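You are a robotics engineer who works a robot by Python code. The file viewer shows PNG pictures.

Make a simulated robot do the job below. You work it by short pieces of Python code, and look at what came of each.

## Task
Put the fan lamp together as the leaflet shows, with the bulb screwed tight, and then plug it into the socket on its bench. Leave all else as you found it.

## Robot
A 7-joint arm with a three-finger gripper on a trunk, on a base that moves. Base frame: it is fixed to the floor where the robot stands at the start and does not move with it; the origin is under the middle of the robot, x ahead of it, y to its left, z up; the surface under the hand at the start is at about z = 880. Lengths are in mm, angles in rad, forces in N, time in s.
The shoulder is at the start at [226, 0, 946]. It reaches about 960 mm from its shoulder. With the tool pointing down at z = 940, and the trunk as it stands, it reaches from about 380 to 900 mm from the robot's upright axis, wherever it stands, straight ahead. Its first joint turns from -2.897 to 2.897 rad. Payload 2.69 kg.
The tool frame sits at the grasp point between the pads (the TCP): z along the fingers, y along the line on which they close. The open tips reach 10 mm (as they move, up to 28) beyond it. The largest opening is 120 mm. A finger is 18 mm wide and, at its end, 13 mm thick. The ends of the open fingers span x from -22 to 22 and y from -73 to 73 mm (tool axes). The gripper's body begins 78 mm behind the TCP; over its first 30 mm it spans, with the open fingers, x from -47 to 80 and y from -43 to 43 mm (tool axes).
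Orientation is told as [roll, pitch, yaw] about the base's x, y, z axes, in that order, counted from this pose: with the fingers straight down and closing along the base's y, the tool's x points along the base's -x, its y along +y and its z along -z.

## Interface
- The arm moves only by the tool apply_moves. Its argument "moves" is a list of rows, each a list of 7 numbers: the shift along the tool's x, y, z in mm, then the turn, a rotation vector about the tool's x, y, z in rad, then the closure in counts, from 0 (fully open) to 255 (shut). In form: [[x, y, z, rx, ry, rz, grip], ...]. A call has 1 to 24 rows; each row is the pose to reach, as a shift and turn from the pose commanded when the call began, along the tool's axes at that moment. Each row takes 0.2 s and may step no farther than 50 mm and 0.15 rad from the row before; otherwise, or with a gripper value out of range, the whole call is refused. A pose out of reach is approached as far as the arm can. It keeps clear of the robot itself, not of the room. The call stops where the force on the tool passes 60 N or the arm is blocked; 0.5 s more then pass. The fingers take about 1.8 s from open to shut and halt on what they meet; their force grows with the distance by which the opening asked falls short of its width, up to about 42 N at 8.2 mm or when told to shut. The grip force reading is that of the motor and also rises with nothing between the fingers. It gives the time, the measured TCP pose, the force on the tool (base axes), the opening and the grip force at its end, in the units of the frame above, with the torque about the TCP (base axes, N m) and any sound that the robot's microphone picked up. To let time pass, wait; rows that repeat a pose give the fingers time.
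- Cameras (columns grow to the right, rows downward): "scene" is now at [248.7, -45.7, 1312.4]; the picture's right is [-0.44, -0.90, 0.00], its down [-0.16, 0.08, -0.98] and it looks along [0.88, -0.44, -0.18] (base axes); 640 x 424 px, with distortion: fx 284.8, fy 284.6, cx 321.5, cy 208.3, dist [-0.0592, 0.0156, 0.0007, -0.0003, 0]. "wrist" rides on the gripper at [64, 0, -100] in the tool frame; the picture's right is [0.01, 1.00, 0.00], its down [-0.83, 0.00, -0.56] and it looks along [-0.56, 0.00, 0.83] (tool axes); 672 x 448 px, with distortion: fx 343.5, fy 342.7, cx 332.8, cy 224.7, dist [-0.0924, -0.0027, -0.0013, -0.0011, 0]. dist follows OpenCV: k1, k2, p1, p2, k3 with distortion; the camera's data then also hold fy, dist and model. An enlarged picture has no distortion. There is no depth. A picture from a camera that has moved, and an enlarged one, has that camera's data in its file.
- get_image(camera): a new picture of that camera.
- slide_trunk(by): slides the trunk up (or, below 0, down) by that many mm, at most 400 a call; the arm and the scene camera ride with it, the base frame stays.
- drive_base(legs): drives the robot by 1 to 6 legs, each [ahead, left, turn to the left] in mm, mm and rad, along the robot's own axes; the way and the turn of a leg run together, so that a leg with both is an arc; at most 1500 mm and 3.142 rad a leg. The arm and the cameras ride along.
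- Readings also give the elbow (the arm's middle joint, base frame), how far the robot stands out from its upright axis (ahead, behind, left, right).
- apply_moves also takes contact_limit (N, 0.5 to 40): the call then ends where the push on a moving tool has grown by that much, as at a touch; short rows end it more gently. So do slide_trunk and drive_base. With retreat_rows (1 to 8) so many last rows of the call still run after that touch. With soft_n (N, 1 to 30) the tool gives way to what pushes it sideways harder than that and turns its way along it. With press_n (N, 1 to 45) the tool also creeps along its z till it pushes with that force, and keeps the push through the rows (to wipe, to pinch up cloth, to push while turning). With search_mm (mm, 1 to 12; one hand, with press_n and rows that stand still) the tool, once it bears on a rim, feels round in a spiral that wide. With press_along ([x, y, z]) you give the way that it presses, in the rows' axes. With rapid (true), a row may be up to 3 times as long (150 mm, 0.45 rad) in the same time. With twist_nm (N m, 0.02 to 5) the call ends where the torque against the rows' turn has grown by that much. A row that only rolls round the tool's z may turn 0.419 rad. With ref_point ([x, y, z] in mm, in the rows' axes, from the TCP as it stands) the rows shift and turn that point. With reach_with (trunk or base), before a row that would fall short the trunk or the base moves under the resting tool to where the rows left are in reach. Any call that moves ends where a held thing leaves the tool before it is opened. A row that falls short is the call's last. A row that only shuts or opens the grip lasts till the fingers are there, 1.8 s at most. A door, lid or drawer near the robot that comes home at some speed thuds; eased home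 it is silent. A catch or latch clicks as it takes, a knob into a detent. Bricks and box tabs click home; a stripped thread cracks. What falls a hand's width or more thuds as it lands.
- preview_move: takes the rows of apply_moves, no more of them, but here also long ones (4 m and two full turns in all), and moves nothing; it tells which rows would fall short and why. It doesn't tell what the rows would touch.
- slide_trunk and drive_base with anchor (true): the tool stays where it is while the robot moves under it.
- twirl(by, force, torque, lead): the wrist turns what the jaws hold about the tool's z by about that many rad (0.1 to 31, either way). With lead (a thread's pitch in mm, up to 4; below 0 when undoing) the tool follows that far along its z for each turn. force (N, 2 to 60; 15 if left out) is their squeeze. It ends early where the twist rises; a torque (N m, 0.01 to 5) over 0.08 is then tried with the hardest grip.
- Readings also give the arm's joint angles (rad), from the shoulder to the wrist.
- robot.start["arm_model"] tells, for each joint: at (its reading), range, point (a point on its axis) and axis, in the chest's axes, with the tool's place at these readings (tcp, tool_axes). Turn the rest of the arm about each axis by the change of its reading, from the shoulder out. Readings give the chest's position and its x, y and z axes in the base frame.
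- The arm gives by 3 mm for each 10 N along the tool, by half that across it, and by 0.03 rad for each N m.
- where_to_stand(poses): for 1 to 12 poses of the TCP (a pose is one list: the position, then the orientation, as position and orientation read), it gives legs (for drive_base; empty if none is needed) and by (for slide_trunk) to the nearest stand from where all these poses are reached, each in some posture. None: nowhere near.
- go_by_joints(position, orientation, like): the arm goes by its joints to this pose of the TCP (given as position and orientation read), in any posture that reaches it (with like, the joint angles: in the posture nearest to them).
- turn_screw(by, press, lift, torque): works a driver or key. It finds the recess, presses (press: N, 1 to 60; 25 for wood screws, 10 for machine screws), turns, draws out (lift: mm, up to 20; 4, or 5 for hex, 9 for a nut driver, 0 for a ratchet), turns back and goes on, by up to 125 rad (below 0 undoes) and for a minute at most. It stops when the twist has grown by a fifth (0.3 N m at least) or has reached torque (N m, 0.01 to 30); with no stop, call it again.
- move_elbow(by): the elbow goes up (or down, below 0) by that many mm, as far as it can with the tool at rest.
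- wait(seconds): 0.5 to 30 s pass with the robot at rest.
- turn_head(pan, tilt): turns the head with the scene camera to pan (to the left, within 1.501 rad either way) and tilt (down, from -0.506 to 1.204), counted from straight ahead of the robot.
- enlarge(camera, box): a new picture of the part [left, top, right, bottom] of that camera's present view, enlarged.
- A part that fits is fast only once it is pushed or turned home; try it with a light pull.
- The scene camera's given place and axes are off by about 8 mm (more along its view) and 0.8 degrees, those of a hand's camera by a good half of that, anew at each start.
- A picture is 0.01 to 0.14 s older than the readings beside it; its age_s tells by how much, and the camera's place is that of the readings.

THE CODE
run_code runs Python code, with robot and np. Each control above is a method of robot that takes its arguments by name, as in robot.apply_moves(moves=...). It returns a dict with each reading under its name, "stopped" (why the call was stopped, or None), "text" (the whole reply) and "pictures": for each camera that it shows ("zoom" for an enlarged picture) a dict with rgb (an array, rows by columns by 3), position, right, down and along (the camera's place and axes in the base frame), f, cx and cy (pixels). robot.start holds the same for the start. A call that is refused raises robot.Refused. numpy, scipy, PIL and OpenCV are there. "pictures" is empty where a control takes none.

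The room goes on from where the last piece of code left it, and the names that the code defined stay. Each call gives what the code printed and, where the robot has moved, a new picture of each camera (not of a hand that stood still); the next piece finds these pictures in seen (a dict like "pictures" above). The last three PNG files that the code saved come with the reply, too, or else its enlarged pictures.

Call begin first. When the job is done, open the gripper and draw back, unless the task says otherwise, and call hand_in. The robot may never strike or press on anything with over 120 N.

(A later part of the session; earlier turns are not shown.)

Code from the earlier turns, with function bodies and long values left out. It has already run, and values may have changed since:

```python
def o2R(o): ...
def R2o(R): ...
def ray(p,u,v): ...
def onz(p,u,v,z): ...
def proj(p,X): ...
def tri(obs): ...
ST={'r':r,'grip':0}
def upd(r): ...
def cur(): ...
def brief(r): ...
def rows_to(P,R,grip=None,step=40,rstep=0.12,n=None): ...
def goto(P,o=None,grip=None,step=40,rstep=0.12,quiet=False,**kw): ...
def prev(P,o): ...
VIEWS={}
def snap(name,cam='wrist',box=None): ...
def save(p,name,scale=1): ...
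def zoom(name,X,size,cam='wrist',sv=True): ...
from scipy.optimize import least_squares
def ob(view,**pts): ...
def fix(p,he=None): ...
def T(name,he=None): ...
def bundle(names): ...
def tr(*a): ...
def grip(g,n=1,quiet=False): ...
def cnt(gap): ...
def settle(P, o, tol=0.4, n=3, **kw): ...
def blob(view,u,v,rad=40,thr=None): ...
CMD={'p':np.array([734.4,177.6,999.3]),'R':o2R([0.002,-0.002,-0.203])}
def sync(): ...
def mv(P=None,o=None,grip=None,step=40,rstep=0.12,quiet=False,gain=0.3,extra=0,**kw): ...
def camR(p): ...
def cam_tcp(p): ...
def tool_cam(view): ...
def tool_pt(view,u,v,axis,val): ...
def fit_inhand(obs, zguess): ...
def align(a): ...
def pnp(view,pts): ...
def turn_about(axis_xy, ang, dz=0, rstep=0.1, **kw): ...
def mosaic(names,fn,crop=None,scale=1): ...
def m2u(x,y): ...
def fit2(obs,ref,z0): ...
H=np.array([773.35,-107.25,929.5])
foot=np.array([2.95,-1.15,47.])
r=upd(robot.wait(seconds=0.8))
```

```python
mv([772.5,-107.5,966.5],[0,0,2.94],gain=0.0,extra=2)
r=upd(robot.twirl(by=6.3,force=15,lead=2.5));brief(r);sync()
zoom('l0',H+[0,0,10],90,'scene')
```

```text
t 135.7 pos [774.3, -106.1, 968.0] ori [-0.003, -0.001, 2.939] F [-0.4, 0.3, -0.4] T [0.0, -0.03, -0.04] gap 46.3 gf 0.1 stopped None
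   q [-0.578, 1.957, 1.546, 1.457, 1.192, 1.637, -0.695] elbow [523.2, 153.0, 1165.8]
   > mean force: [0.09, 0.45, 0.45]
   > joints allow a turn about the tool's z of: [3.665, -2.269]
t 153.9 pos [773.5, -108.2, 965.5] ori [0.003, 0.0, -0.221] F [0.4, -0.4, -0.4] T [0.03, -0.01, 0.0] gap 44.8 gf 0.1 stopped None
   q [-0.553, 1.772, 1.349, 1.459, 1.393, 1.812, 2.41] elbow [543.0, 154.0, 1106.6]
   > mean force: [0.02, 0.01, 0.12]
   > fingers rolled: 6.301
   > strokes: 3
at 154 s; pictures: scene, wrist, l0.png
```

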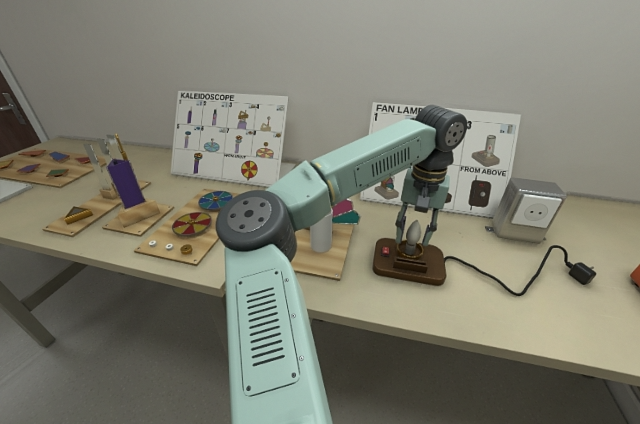

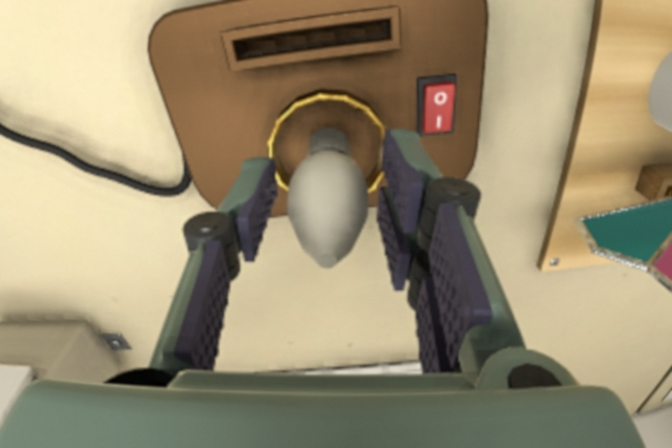

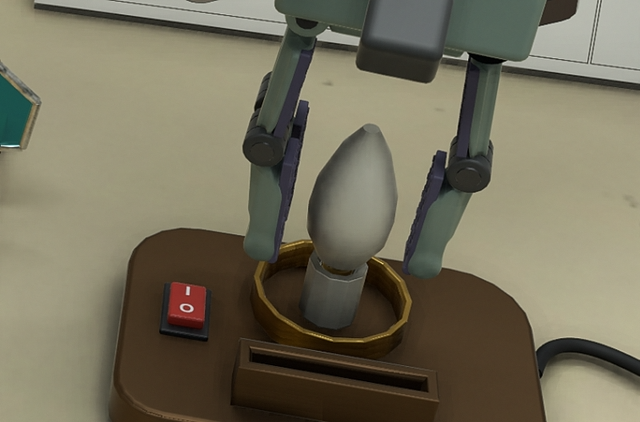

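```python
r=upd(robot.twirl(by=6.3,force=15,lead=2.5));brief(r);sync()
zoom('l1',H+[0,0,10],90,'scene')
```

```text
t 179.9 pos [774.0, -107.5, 962.4] ori [0.01, -0.001, -0.244] F [0.9, 0.6, -0.1] T [0.0, -0.01, 0.0] gap 44.8 gf 0.1 stopped None
   q [-0.552, 1.775, 1.36, 1.463, 1.395, 1.805, 2.435] elbow [542.1, 156.4, 1112.0]
   > mean force: [0.19, -0.26, 0.28]
   > fingers rolled: 6.301
   > strokes: 3
at 180 s; pictures: scene, wrist, l1.png
```

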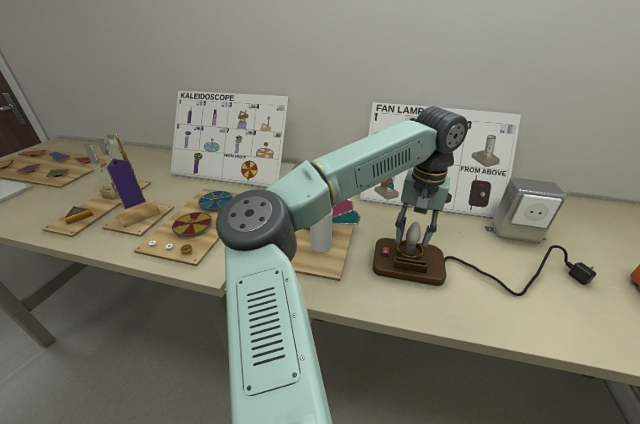

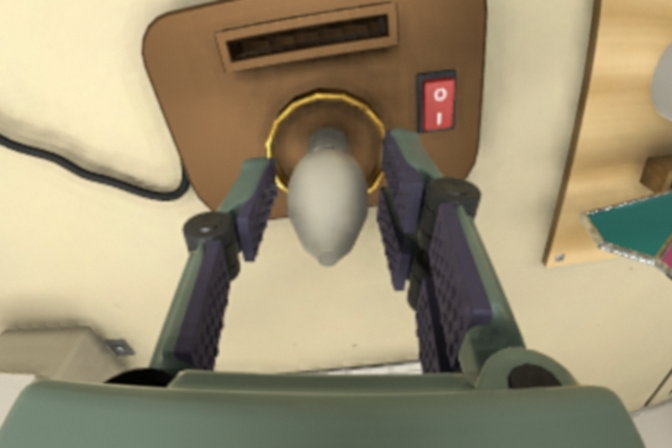

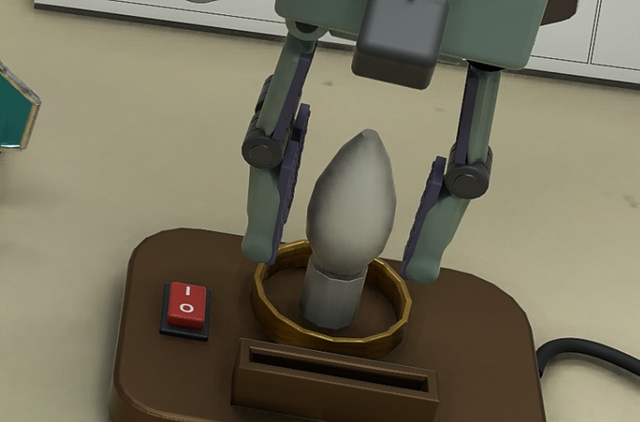

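```python
r=upd(robot.twirl(by=3.1,force=15,lead=2.5));brief(r);sync()
zoom('l2',H+[0,0,10],90,'scene')
```

```text
t 215.5 pos [774.0, -107.3, 960.2] ori [-0.002, -0.005, 0.396] F [0.3, 0.4, -0.6] T [-0.02, 0.02, -0.04] gap 44.8 gf 0.1 stopped it turns too hard, or the strokes slip, at about 0.78 N m
   q [-0.565, 1.805, 1.396, 1.468, 1.356, 1.763, 1.801] elbow [541.0, 155.4, 1116.2]
   > mean force: [0.11, -0.11, 0.07]
   > fingers rolled: 1.676
   > strokes: 5
   > stopped: it turns too hard, or the strokes slip, at about 0.78 N m
at 216 s; pictures: scene, wrist, l2.png
```

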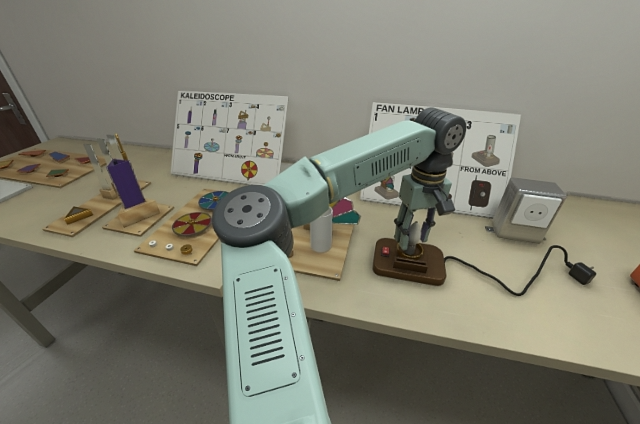

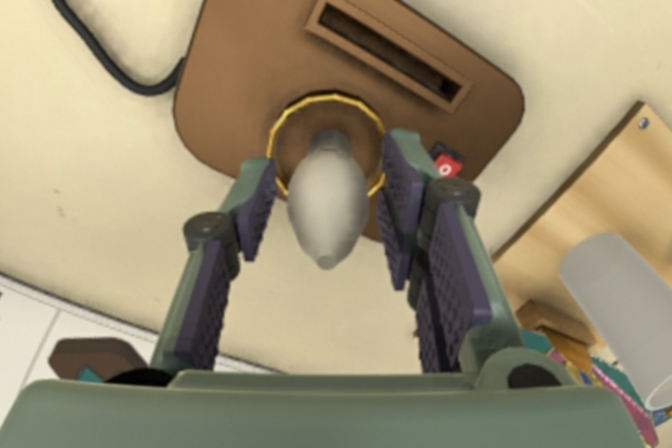

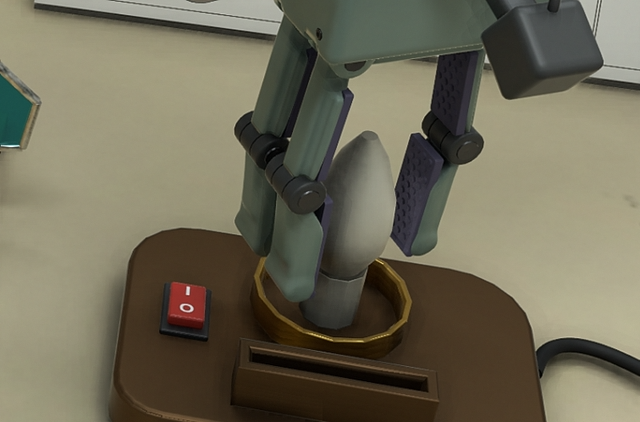

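```python
ST['grip']=cnt(50)
mv([774,-107.3,1075],None,gain=0.3,quiet=True)
zoom('l3',H+[0,0,20],90,'scene')
mv([775,0,1090],[0,0,0.3],grip=cnt(76),gain=0.3,quiet=True)
for i,yw in enumerate((1.5,-0.08)):
    mv([778,105.5,1065],[0,0,yw],gain=0.3,extra=2)
    zoom('n%d'%i,[778.4,105.9,990],120)
```

```text
t 220.6 pos [778.9, 106.1, 1065.6] ori [0.001, -0.006, 1.504] F [0.0, 0.3, 0.3] T [-0.01, 0.01, 0.01] gap 76.1 gf 0.1 stopped None
   q [-0.876, 1.969, 1.346, 1.257, 1.25, 1.895, 1.162] elbow [463.7, 232.5, 1177.5]
   > mean force: [0.14, 0.03, -0.08]
   > joints allow a turn about the tool's z of: [1.745, -4.189]
t 223.9 pos [777.8, 106.6, 1066.0] ori [0.004, -0.002, -0.084] F [-0.2, 0.1, -0.4] T [0.01, 0.0, -0.03] gap 76.1 gf 0.1 stopped None
   q [-0.866, 1.92, 1.281, 1.26, 1.311, 1.939, 2.731] elbow [467.5, 233.2, 1161.0]
   > mean force: [-0.15, 0.17, -0.03]
   > joints allow a turn about the tool's z of: [0.175, -5.76]
at 224 s; pictures: scene, wrist, l3.png, n0.png, n1.png
```

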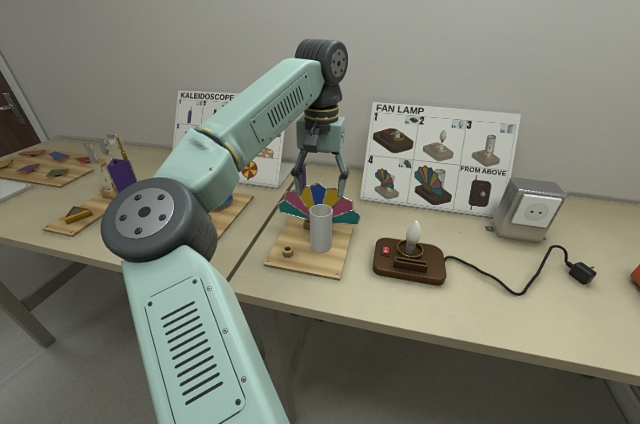

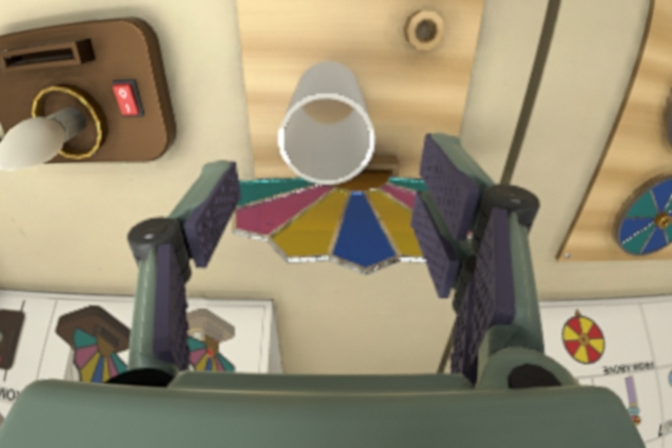

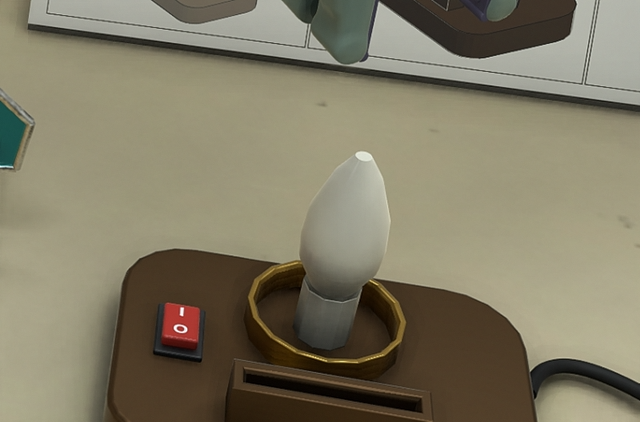

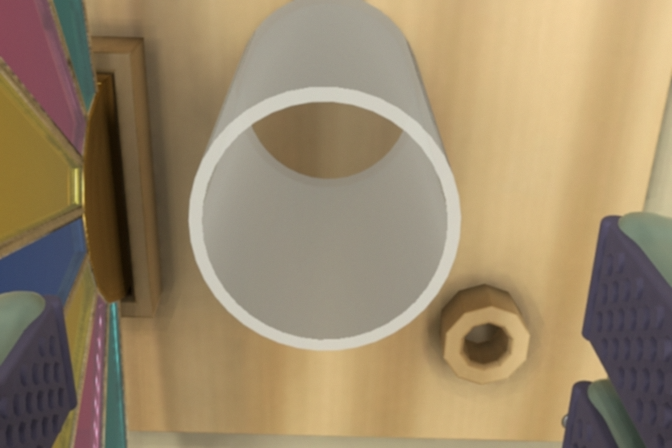

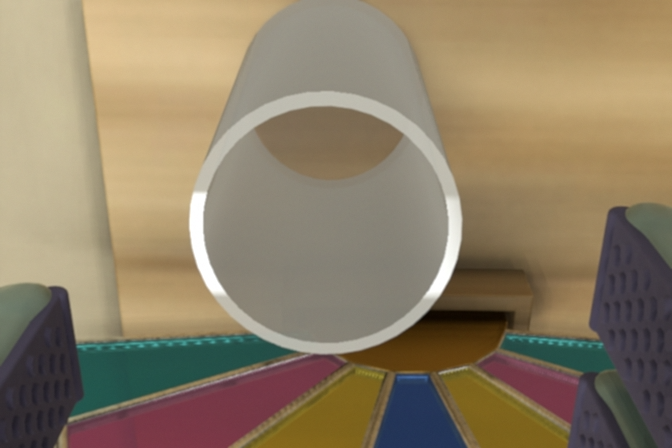

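```python
AA=np.linspace(0,2*np.pi,361)
def fit_circ(view,ext,rad,z0):
    c=tool_cam(view)
    def res(x):
        uv=proj(c,np.c_[x[0]+rad*np.cos(AA),x[1]+rad*np.sin(AA),np.full(len(AA),x[2])])
        e=np.array([uv[:,0].min(),uv[:,0].max(),uv[:,1].min(),uv[:,1].max()])
        return np.array([a-b for a,b in zip(e,ext) if b is not None])
    s=least_squares(res,[0,0,z0]);return s.x,s.fun
for rad in (25.5,25.75,26):
    print(rad,fit_circ('n0',(189,461,87,350),rad,75),fit_circ('n1',(190,463,91,355),rad,75))
print(CMD['p'])
```

```text
25.5 (array([-0.973,  0.159, 74.308]), array([ 0.781, -0.782, -0.742,  0.865])) (array([-2.797, -0.843, 72.047]), array([ 0.258, -0.259, -0.247,  0.289]))
25.75 (array([-1.577,  0.149, 76.061]), array([ 0.781, -0.782, -0.742,  0.865])) (array([-3.419, -0.863, 73.778]), array([ 0.258, -0.259, -0.247,  0.289]))
26 (array([-2.181,  0.14 , 77.814]), array([ 0.781, -0.782, -0.742,  0.865])) (array([-4.04 , -0.882, 75.508]), array([ 0.258, -0.259, -0.247,  0.289]))
[ 777.94  105.83 1065.3 ]
at 224 s; pictures: none, as the robot has not moved
```

```python
mv([777.8,105.1,1030],[0,0,-0.08],gain=0.2,quiet=True)
mv([777.8,105.1,977],[0,0,-0.08],gain=0.2,contact_limit=4)
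zoom('n2',[778.4,105.9,990],120);zoom('n2s',[778.4,105.9,960],170,'scene')
```

```text
t 227.1 pos [777.9, 103.9, 976.5] ori [0.005, -0.001, -0.08] F [-0.1, -1.2, -0.1] T [0.02, 0.01, 0.0] gap 76.1 gf 0.0 stopped None
   q [-0.923, 1.794, 1.347, 1.431, 1.377, 1.819, 2.665] elbow [463.5, 260.0, 1113.9]
   > joints allow a turn about the tool's z of: [0.349, -5.76]
at 227 s; pictures: scene, wrist, n2.png, n2s.png
```

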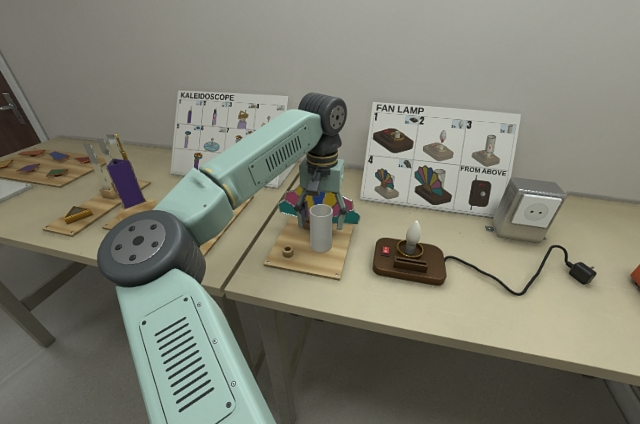

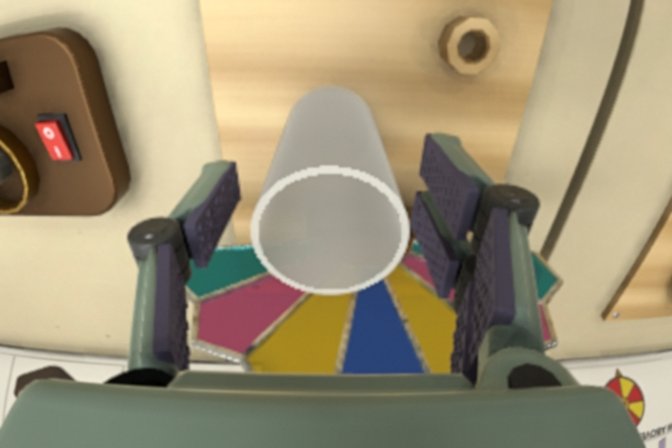

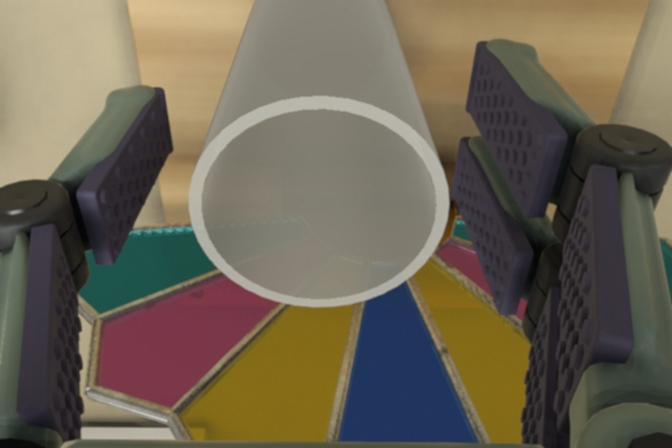

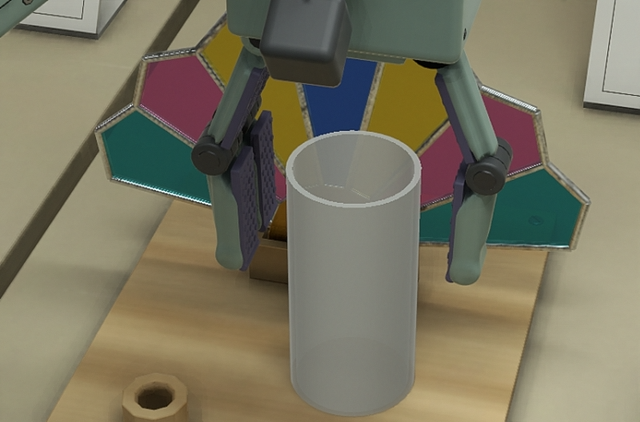

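```python
for rad in (25,25.5,26):
    a=fit_circ('n1',(190,463,91,355),rad,75);b=fit_circ('n2',(189,450,96,307),rad,-13)
    print(rad,a[0],b,a[0][2]-b[0][2])
print(CMD['p'],cam_tcp(VIEWS['n1'])[0],cam_tcp(VIEWS['n2'])[0])
```

```text
25 [-1.553 -0.804 68.585] (array([ -2.971,   1.491, -15.973]), array([ 0.69 , -0.691, -0.748,  0.964])) 84.55802506666834
25.5 [-2.797 -0.843 72.047] (array([ -4.244,   1.498, -14.202]), array([ 0.69 , -0.691, -0.748,  0.964])) 86.24918568377417
26 [-4.04  -0.882 75.508] (array([ -5.516,   1.505, -12.432]), array([ 0.69 , -0.691, -0.748,  0.964])) 87.9403461284265
[777.82 104.86 976.9 ] [ 778.699  106.347 1064.39 ] [778.499 103.551 975.539]
at 227 s; pictures: none, as the robot has not moved
```

```python
mv(CMD['p']+[0.3,1.3,0],gain=0,quiet=True)
mv(grip=cnt(57),gain=0,quiet=True)
mv(grip=cnt(47.5),gain=0,extra=3)
zoom('n3',[778.4,105.9,990],120);zoom('n3s',[778.4,105.9,960],170,'scene')
```

```text
t 229.9 pos [778.8, 106.8, 976.1] ori [0.005, -0.001, -0.08] F [0.4, -0.2, 0.5] T [-0.02, -0.03, 0.0] gap 50.8 gf 16.2 stopped None
   q [-0.923, 1.796, 1.347, 1.424, 1.379, 1.819, 2.67] elbow [463.5, 260.0, 1113.9]
   > mean force: [-0.15, -0.15, 0.07]
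   > joints allow a turn about the tool's z of: [0.349, -5.76]
at 230 s; pictures: scene, wrist, n3.png, n3s.png
```

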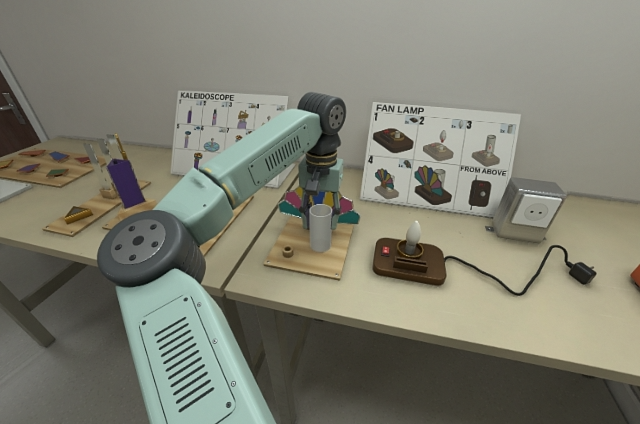

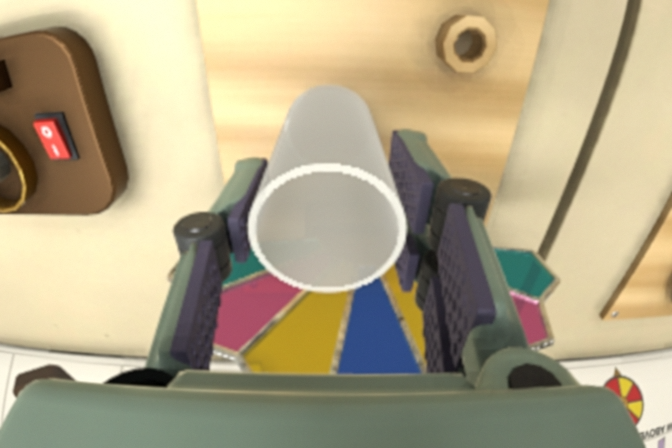

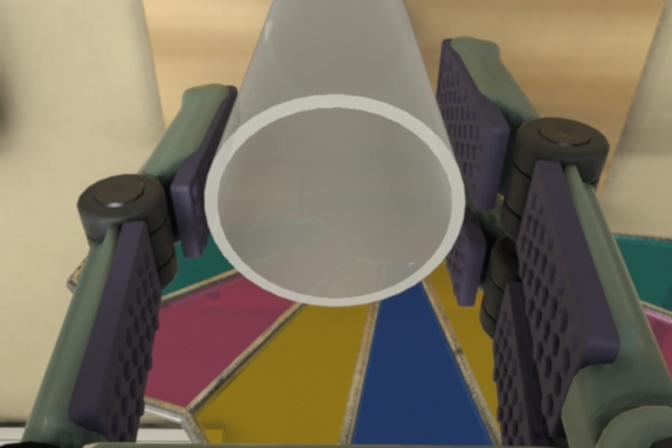

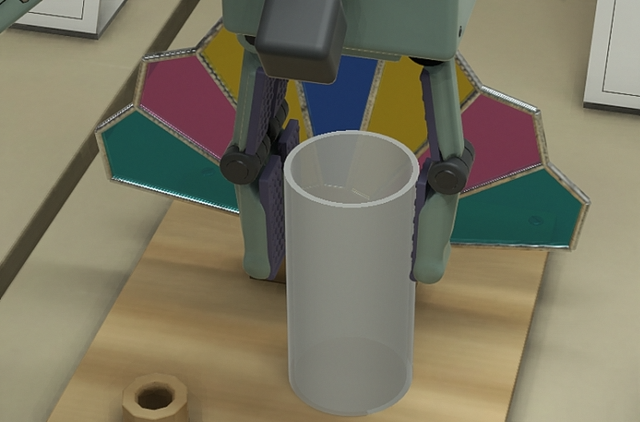

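```python
mv(CMD['p']+[0,0,15],gain=0.1,contact_limit=8,extra=0)
mv([778,106,1112],gain=0.1,extra=2)
mv([773.2,-107.3,1112],[0,0,-0.2],gain=0.2,extra=2)
YW=(-0.2,1.37,2.94)
for i,yw in enumerate(YW):
    mv([773.2,-107.3,1112],[0,0,yw],gain=0.1,extra=2,quiet=True);print(ST['r']['position'],ST['r']['orientation'],CMD['p'])
    snap('p%d'%i,'scene',[345,160,495,270]);snap('pw%d'%i)
mosaic(['p0','p1','p2'],'m1.png',[220,0,440,422],2)
```

```text
t 230.9 pos [778.5, 105.2, 990.5] ori [0.005, -0.001, -0.08] F [-0.4, 0.0, -1.0] T [-0.03, 0.01, -0.01] gap 50.8 gf 16.5 stopped None
   q [-0.918, 1.815, 1.333, 1.407, 1.365, 1.838, 2.677] elbow [462.7, 257.7, 1123.1]
   > joints allow a turn about the tool's z of: [0.349, -5.76]
t 232.3 pos [777.1, 106.8, 1111.1] ori [0.005, -0.001, -0.08] F [0.2, 0.1, -1.5] T [-0.01, -0.01, 0.0] gap 50.8 gf 15.9 stopped None
   q [-0.819, 1.988, 1.26, 1.136, 1.293, 2.009, 2.777] elbow [473.7, 213.7, 1188.7]
   > mean force: [-0.07, 0.39, -0.63]
   > joints allow a turn about the tool's z of: [0.175, -5.76]
t 234.0 pos [777.7, -106.6, 1110.0] ori [-0.007, 0.001, -0.196] F [0.1, 0.3, -0.8] T [-0.01, 0.0, 0.0] gap 50.8 gf 16.2 stopped None
   q [-0.447, 2.014, 1.302, 1.133, 1.244, 1.979, 2.522] elbow [529.0, 108.1, 1192.2]
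   > mean force: [0.07, -0.64, -0.79]
   > joints allow a turn about the tool's z of: [0.349, -5.585]
[776.0, -106.6, 1111.2] [-0.004, 0.004, -0.197] [ 773.48 -107.23 1111.92]
[772.9, -106.3, 1113.4] [0.002, 0.005, 1.369] [ 773.17 -107.2  1112.14]
[771.8, -107.1, 1113.2] [0.004, -0.004, 2.944] [ 773.06 -107.28 1112.12]
at 241 s; pictures: scene, wrist, m1.png
```

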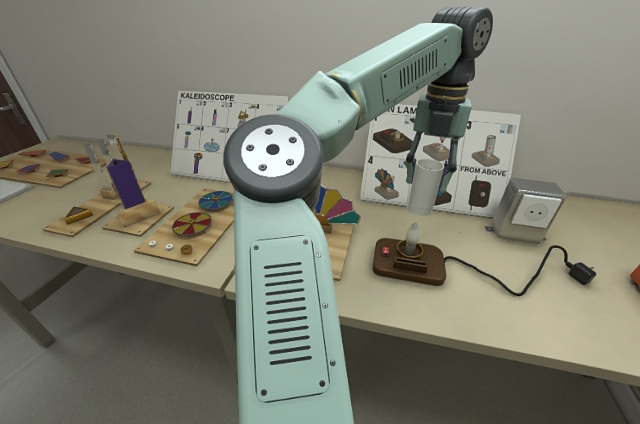

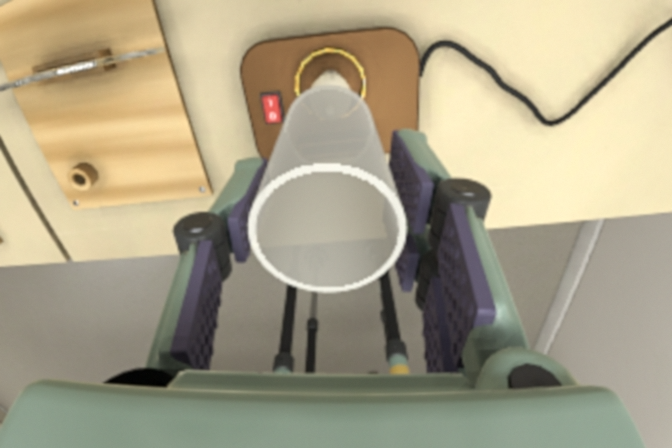

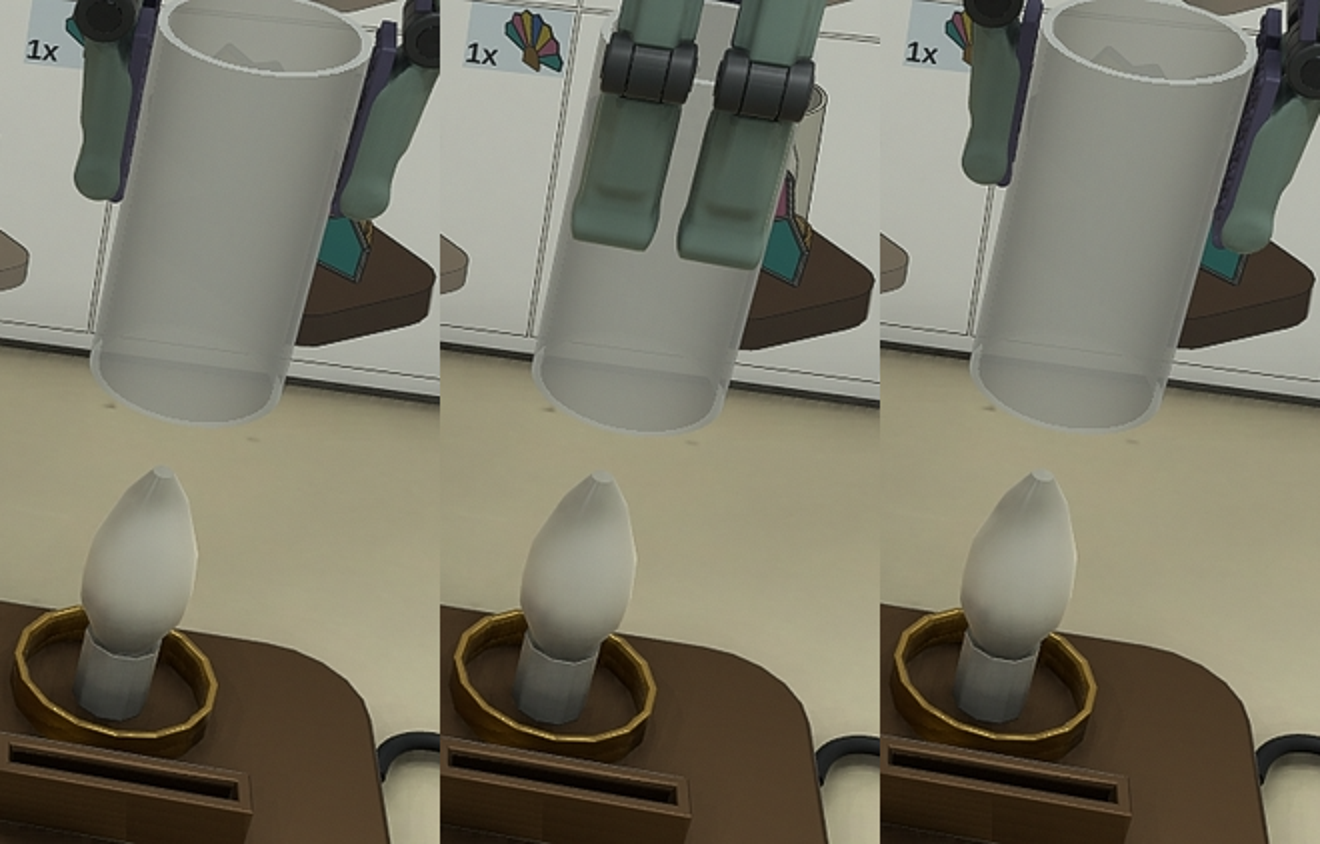

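```python
mv([773.4,-107.2,1100],[0,0,1.37],gain=0.2,quiet=True)
mv([773.4,-107.2,1006],[0,0,1.37],gain=0.1,contact_limit=3)
zoom('q0s',H+[0,0,-5],90,'scene');zoom('q0',H+[0,0,-15],110)
```

```text
t 248.7 pos [773.2, -107.8, 1005.5] ori [0.001, -0.002, 1.37] F [-0.9, -0.1, -1.2] T [-0.01, 0.0, 0.01] gap 50.8 gf 15.9 stopped None
   q [-0.543, 1.868, 1.358, 1.398, 1.307, 1.824, 0.85] elbow [535.7, 148.6, 1141.7]
   > joints allow a turn about the tool's z of: [2.094, -3.84]
at 249 s; pictures: scene, wrist, q0s.png, q0.png
```

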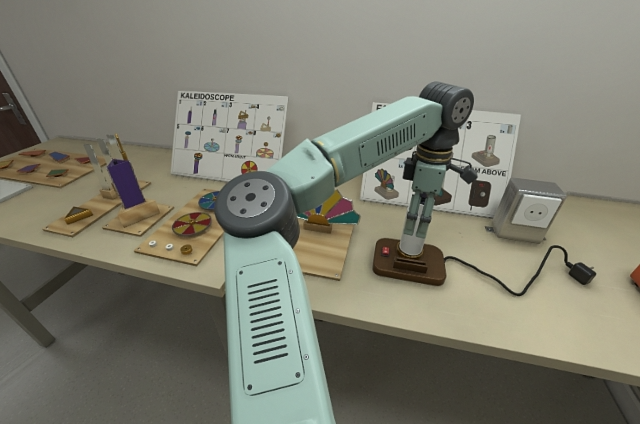

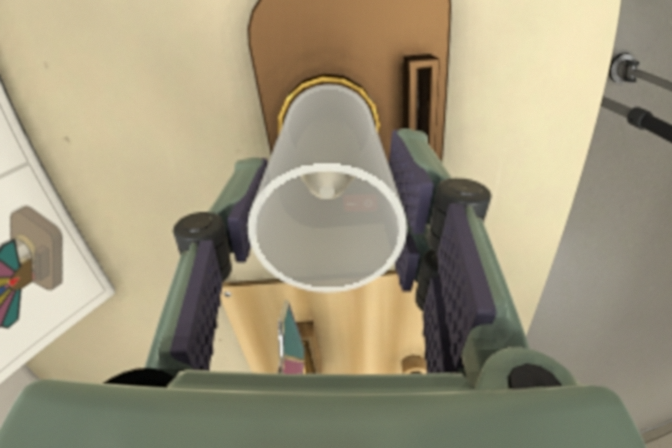

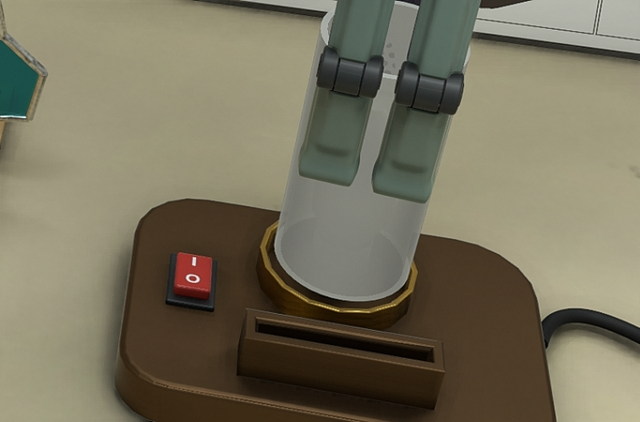

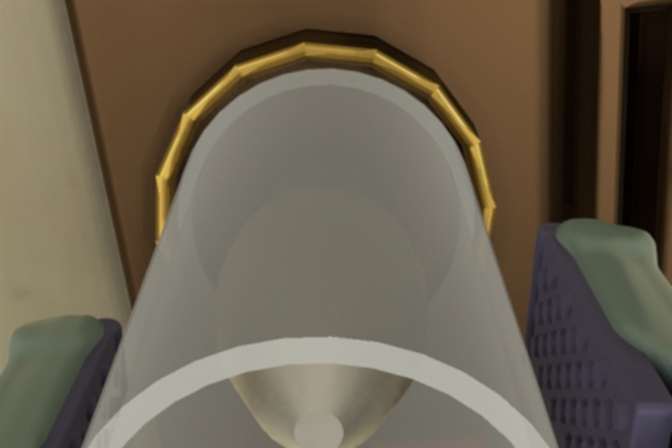

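```python
mv(CMD['p']+[0.2,1.3,0],gain=0,quiet=True)
r=mv(CMD['p']+[0,0,-24],gain=0,contact_limit=3,step=1.5)
r=upd(robot.wait(seconds=0.8));brief(r)
zoom('q1s',H+[0,0,-5],90,'scene');zoom('q1',H+[0,0,-15],110)
```

```text
t 252.5 pos [772.5, -105.9, 990.8] ori [-0.001, -0.002, 1.37] F [0.0, -0.9, -0.4] T [-0.07, -0.05, -0.03] gap 50.8 gf 15.6 stopped stopped in row 14: the force on the tool changed by as much as was asked; the commanded pose now lies on the row's line, as far along as the tool got
   q [-0.557, 1.848, 1.37, 1.428, 1.319, 1.803, 0.845] elbow [538.1, 153.8, 1135.1]
   > joints allow a turn about the tool's z of: [2.094, -3.84]
   > stopped in row 14: the force on the tool changed by as much as was asked; the commanded pose now lies on the row's line, as far along as the tool got
t 253.3 pos [772.5, -105.9, 990.8] ori [-0.001, 0.0, 1.37] F [0.1, -0.8, -0.7] T [-0.03, -0.08, -0.02] gap 50.8 gf 16.3 stopped None
   q [-0.557, 1.847, 1.37, 1.426, 1.319, 1.803, 0.845] elbow [538.1, 153.8, 1135.1]
   > mean force: [0.5, -0.62, -0.09]
at 253 s; pictures: scene, wrist, q1s.png, q1.png
```

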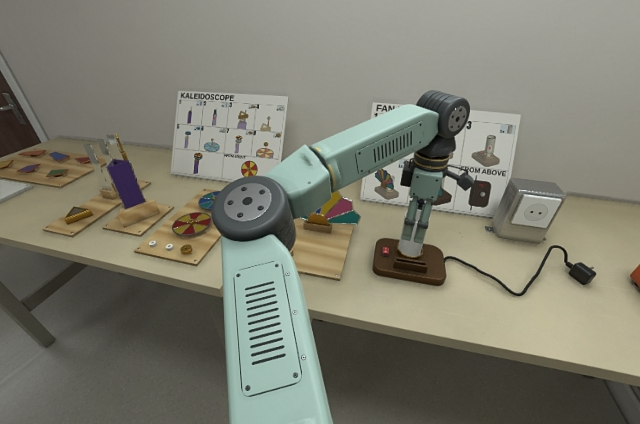

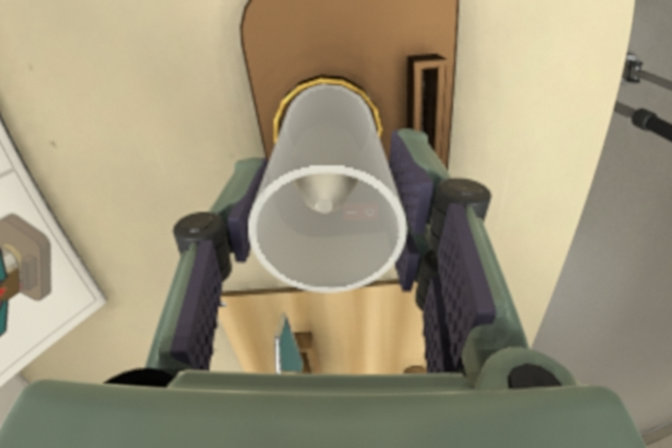

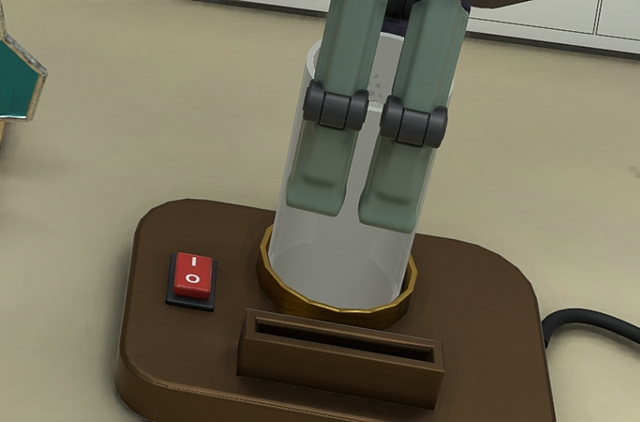

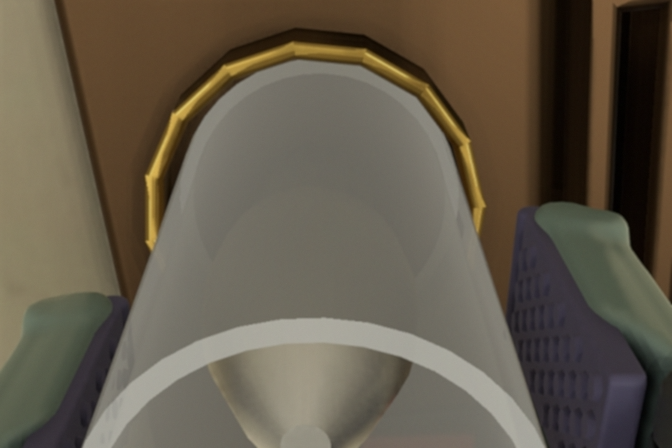

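```python
r=mv(CMD['p']+[0,0,-5],gain=0,contact_limit=6,step=0.7)
mv(grip=cnt(70),gain=0,extra=1)
mv(CMD['p']+[0,0,25],gain=0.1,contact_limit=4,quiet=True)
mv(CMD['p']+[0,0,70],gain=0.3)
zoom('q2s',H+[0,0,25],170,'scene');zoom('q2',H+[0,0,20],150)
```

```text
t 255.1 pos [772.7, -105.9, 990.7] ori [0.001, 0.0, 1.37] F [0.6, -0.3, 0.7] T [-0.05, -0.05, 0.01] gap 50.8 gf 16.1 stopped stopped in row 7: the force on the tool changed by as much as was asked; the commanded pose now lies on the row's line, as far along as the tool got
   q [-0.555, 1.847, 1.37, 1.424, 1.319, 1.803, 0.845] elbow [535.4, 151.3, 1134.7]
   > joints allow a turn about the tool's z of: [2.094, -3.84]
   > stopped in row 7: the force on the tool changed by as much as was asked; the commanded pose now lies on the row's line, as far along as the tool got
t 256.1 pos [772.0, -103.6, 990.5] ori [0.001, 0.0, 1.37] F [-0.2, 0.1, 0.1] T [0.03, -0.01, -0.04] gap 70.4 gf 0.2 stopped None
   q [-0.559, 1.847, 1.37, 1.426, 1.319, 1.803, 0.845] elbow [535.5, 150.8, 1135.9]
   > mean force: [0.1, -0.17, -0.09]
   > joints allow a turn about the tool's z of: [2.094, -3.84]
t 258.4 pos [772.1, -105.9, 1085.9] ori [-0.001, 0.0, 1.37] F [0.2, 0.2, 0.1] T [-0.01, 0.0, -0.03] gap 70.4 gf 0.1 stopped None
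   q [-0.489, 1.979, 1.306, 1.232, 1.25, 1.937, 0.913] elbow [528.9, 124.5, 1180.9]
   > joints allow a turn about the tool's z of: [2.094, -4.014]
at 258 s; pictures: scene, wrist, q2s.png, q2.png
```

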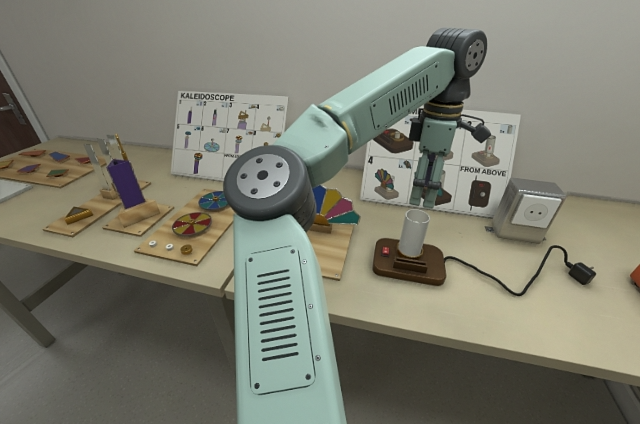

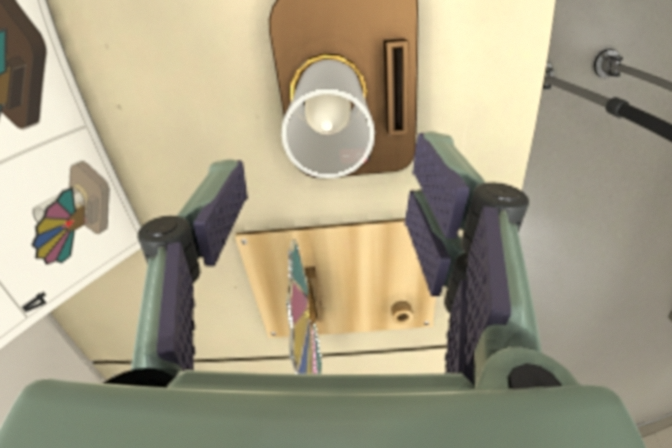

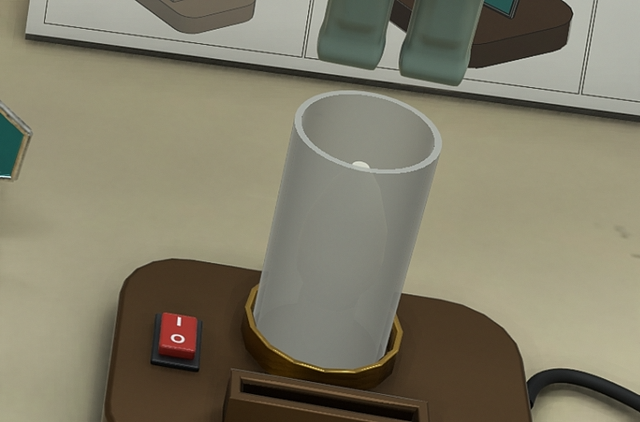

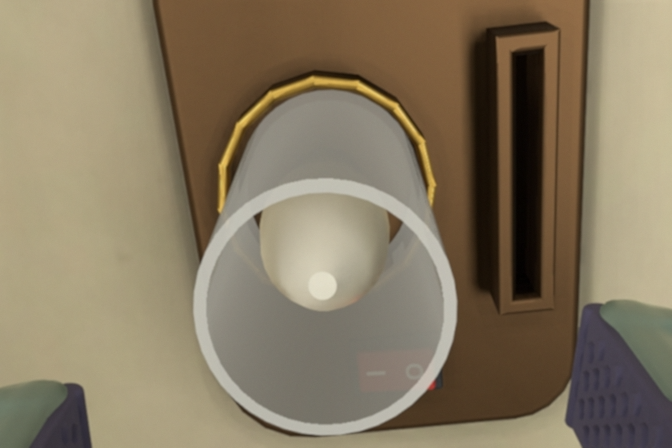

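```python
FT=np.array([843.6,124.5,1025.])
mv([772,0,1110],[0,0,0.8],gain=0.3,quiet=True)
mv([720,134,1060],[0,-0.3,-0.08],gain=0.3,grip=cnt(110))
zoom('r0',[843,124,960],290)
mv([760,130,1110],[0,0,0.6],gain=0.3,quiet=True)
mv([843,124,1105],[0,0,1.49],gain=0.3,extra=2)
zoom('r1',[843,124,990],260)
zoom('r1s',[843,124,960],260,'scene')
```

```text
t 262.0 pos [719.2, 135.9, 1060.6] ori [0.003, -0.304, -0.083] F [-0.3, 0.4, -0.2] T [0.0, 0.02, -0.01] gap 110.6 gf 0.0 stopped None
   q [-1.23, 1.819, 1.094, 1.756, 1.381, 1.714, 2.609] elbow [369.8, 316.0, 1131.9]
   > joints allow a turn about the tool's z of: [0.349, -2.793]
t 265.9 pos [844.1, 124.7, 1104.1] ori [0.0, 0.001, 1.492] F [0.5, 0.0, 1.2] T [0.0, 0.0, -0.01] gap 110.6 gf 0.1 stopped None
   q [-0.578, 2.033, 1.499, 0.677, 1.318, 1.969, 1.484] elbow [514.1, 145.9, 1191.3]
   > mean force: [0.54, 0.02, -0.19]
   > joints allow a turn about the tool's z of: [1.396, -4.538]
at 266 s; pictures: scene, wrist, r0.png, r1.png, r1s.png
```

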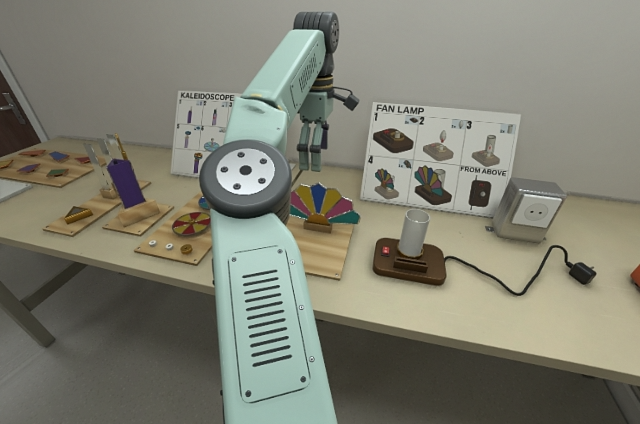

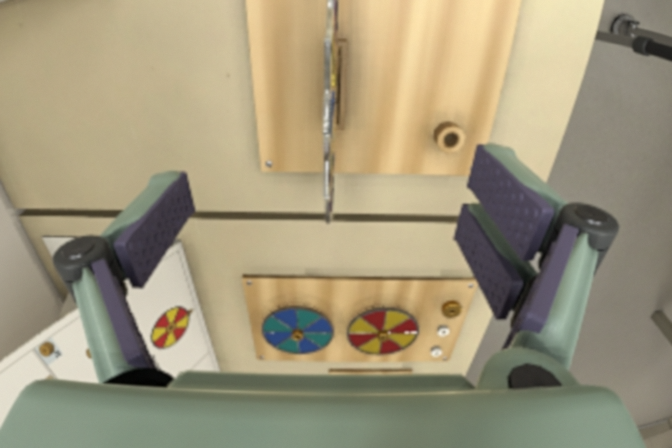

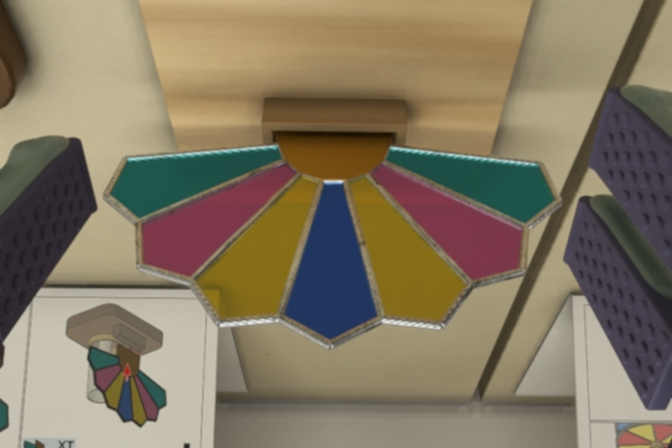

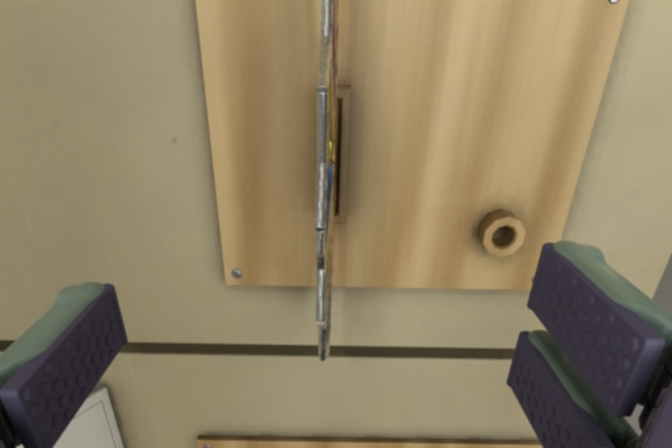

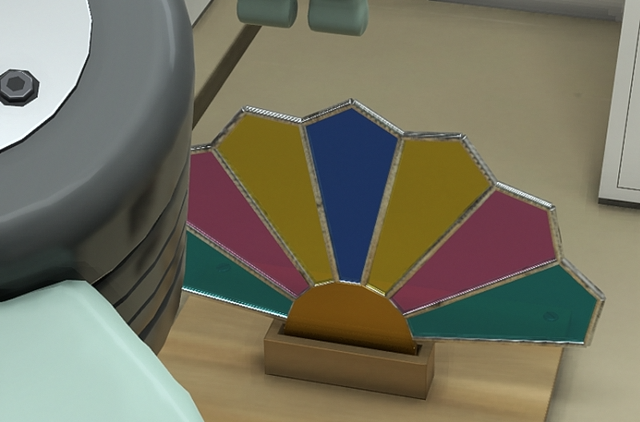

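```python
print('apex',tr(('r0',331,347),('r1',321,228),('c1c',316,355),('c3',275,62)))
print('left tip',tr(('r0',562,203),('r1',323,358),('c1c',533,230),('c3',44,118)))
print('right tip',tr(('r0',104,194),('c1c',107,198),('a1',233,260)))
for nm,u,v,z in (('apex',321,228,79),('Lyel',320,322,88),('Ryel',322,90,88),('Lgreen',323,358,157),('hub',332,150,170),('Rpink',327,5,115)):
    print(nm,tool_pt('r1',u,v,2,z))
for nm,u,v in (('apex',331,347),('L',562,203),('R',104,194),('hub',332,181),('hubL',392,133),('hubR',275,132)):
    o,d=ray(fix('r0'),u,v);n=np.array([np.cos(-.08),np.sin(-.08),0]);print(nm,o+d*((FT-o)@n)/(d@n))
print(CMD['p'])
prev([843.5,124.5,1012],[0,0,1.49]);prev([843.5,124.5,1090],[0,0,1.49]);prev([721,-102.7,1070],[0,0,1.49])
```

```text
apex (array([ 844.622,  124.846, 1024.298]), [0.77, 2.05, 1.55, 1.58])
left tip (array([852.095, 232.164, 947.537]), [1.07, 2.47, 1.65, 2.05])
right tip (array([831.252,  17.967, 947.488]), [1.71, 1.13, 0.76])
apex [ 0.01  -0.961 79.   ]
Lyel [-45.069  -1.222  88.   ]
Ryel [44.906 -1.046 88.   ]
Lgreen [-108.578   -0.046  157.   ]
hub [ 10.996   3.399 170.   ]
Rpink [ 69.612   0.233 115.   ]
apex [ 843.64   124.998 1025.716]
L [852.221 232.032 948.842]
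R [834.998  17.205 945.917]
hub [843.561 124.018 935.951]
hubL [846.007 154.523 900.926]
hubR [841.159  94.053 901.097]
[ 843.33  124.21 1104.73]
every row is in reach
every row is in reach
every row is in reach
at 266 s; pictures: scene, wrist
```

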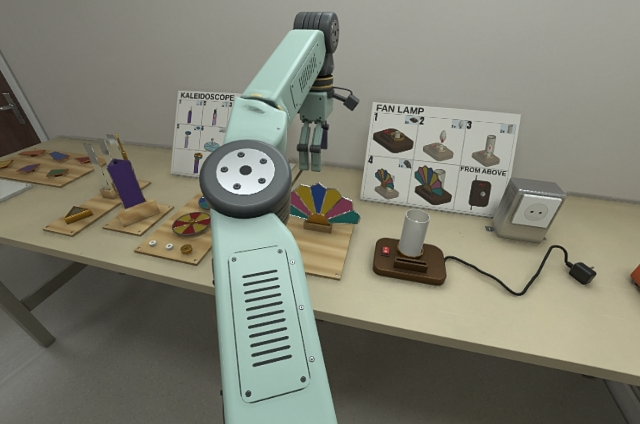

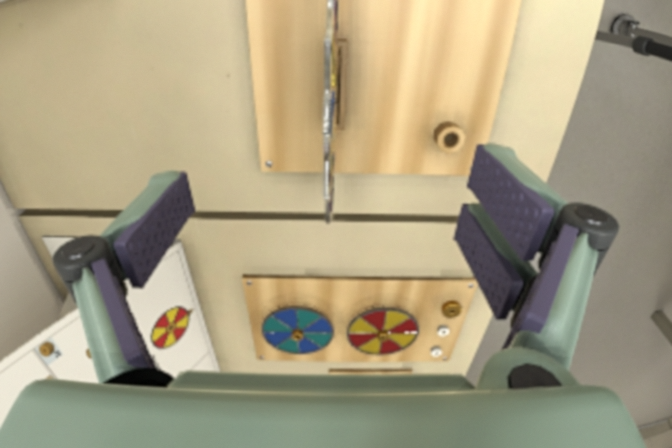

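```python
mv([844.0,124.3,1070],[0,0,1.49],grip=cnt(26),gain=0.2,extra=4,quiet=True)
mv([844.0,124.3,1014],[0,0,1.49],gain=0.2,contact_limit=3)
zoom('r2',[843,124,1010],130)
zoom('r2s',[843,124,990],200,'scene')
```

```text
t 269.9 pos [844.5, 125.4, 1011.0] ori [0.0, -0.003, 1.492] F [-0.7, 0.0, 0.3] T [0.02, -0.01, -0.02] gap 26.5 gf 0.0 stopped None
   q [-0.721, 1.913, 1.499, 0.986, 1.321, 1.813, 1.342] elbow [502.5, 197.0, 1152.2]
   > joints allow a turn about the tool's z of: [1.571, -4.363]
at 270 s; pictures: scene, wrist, r2.png, r2s.png
```

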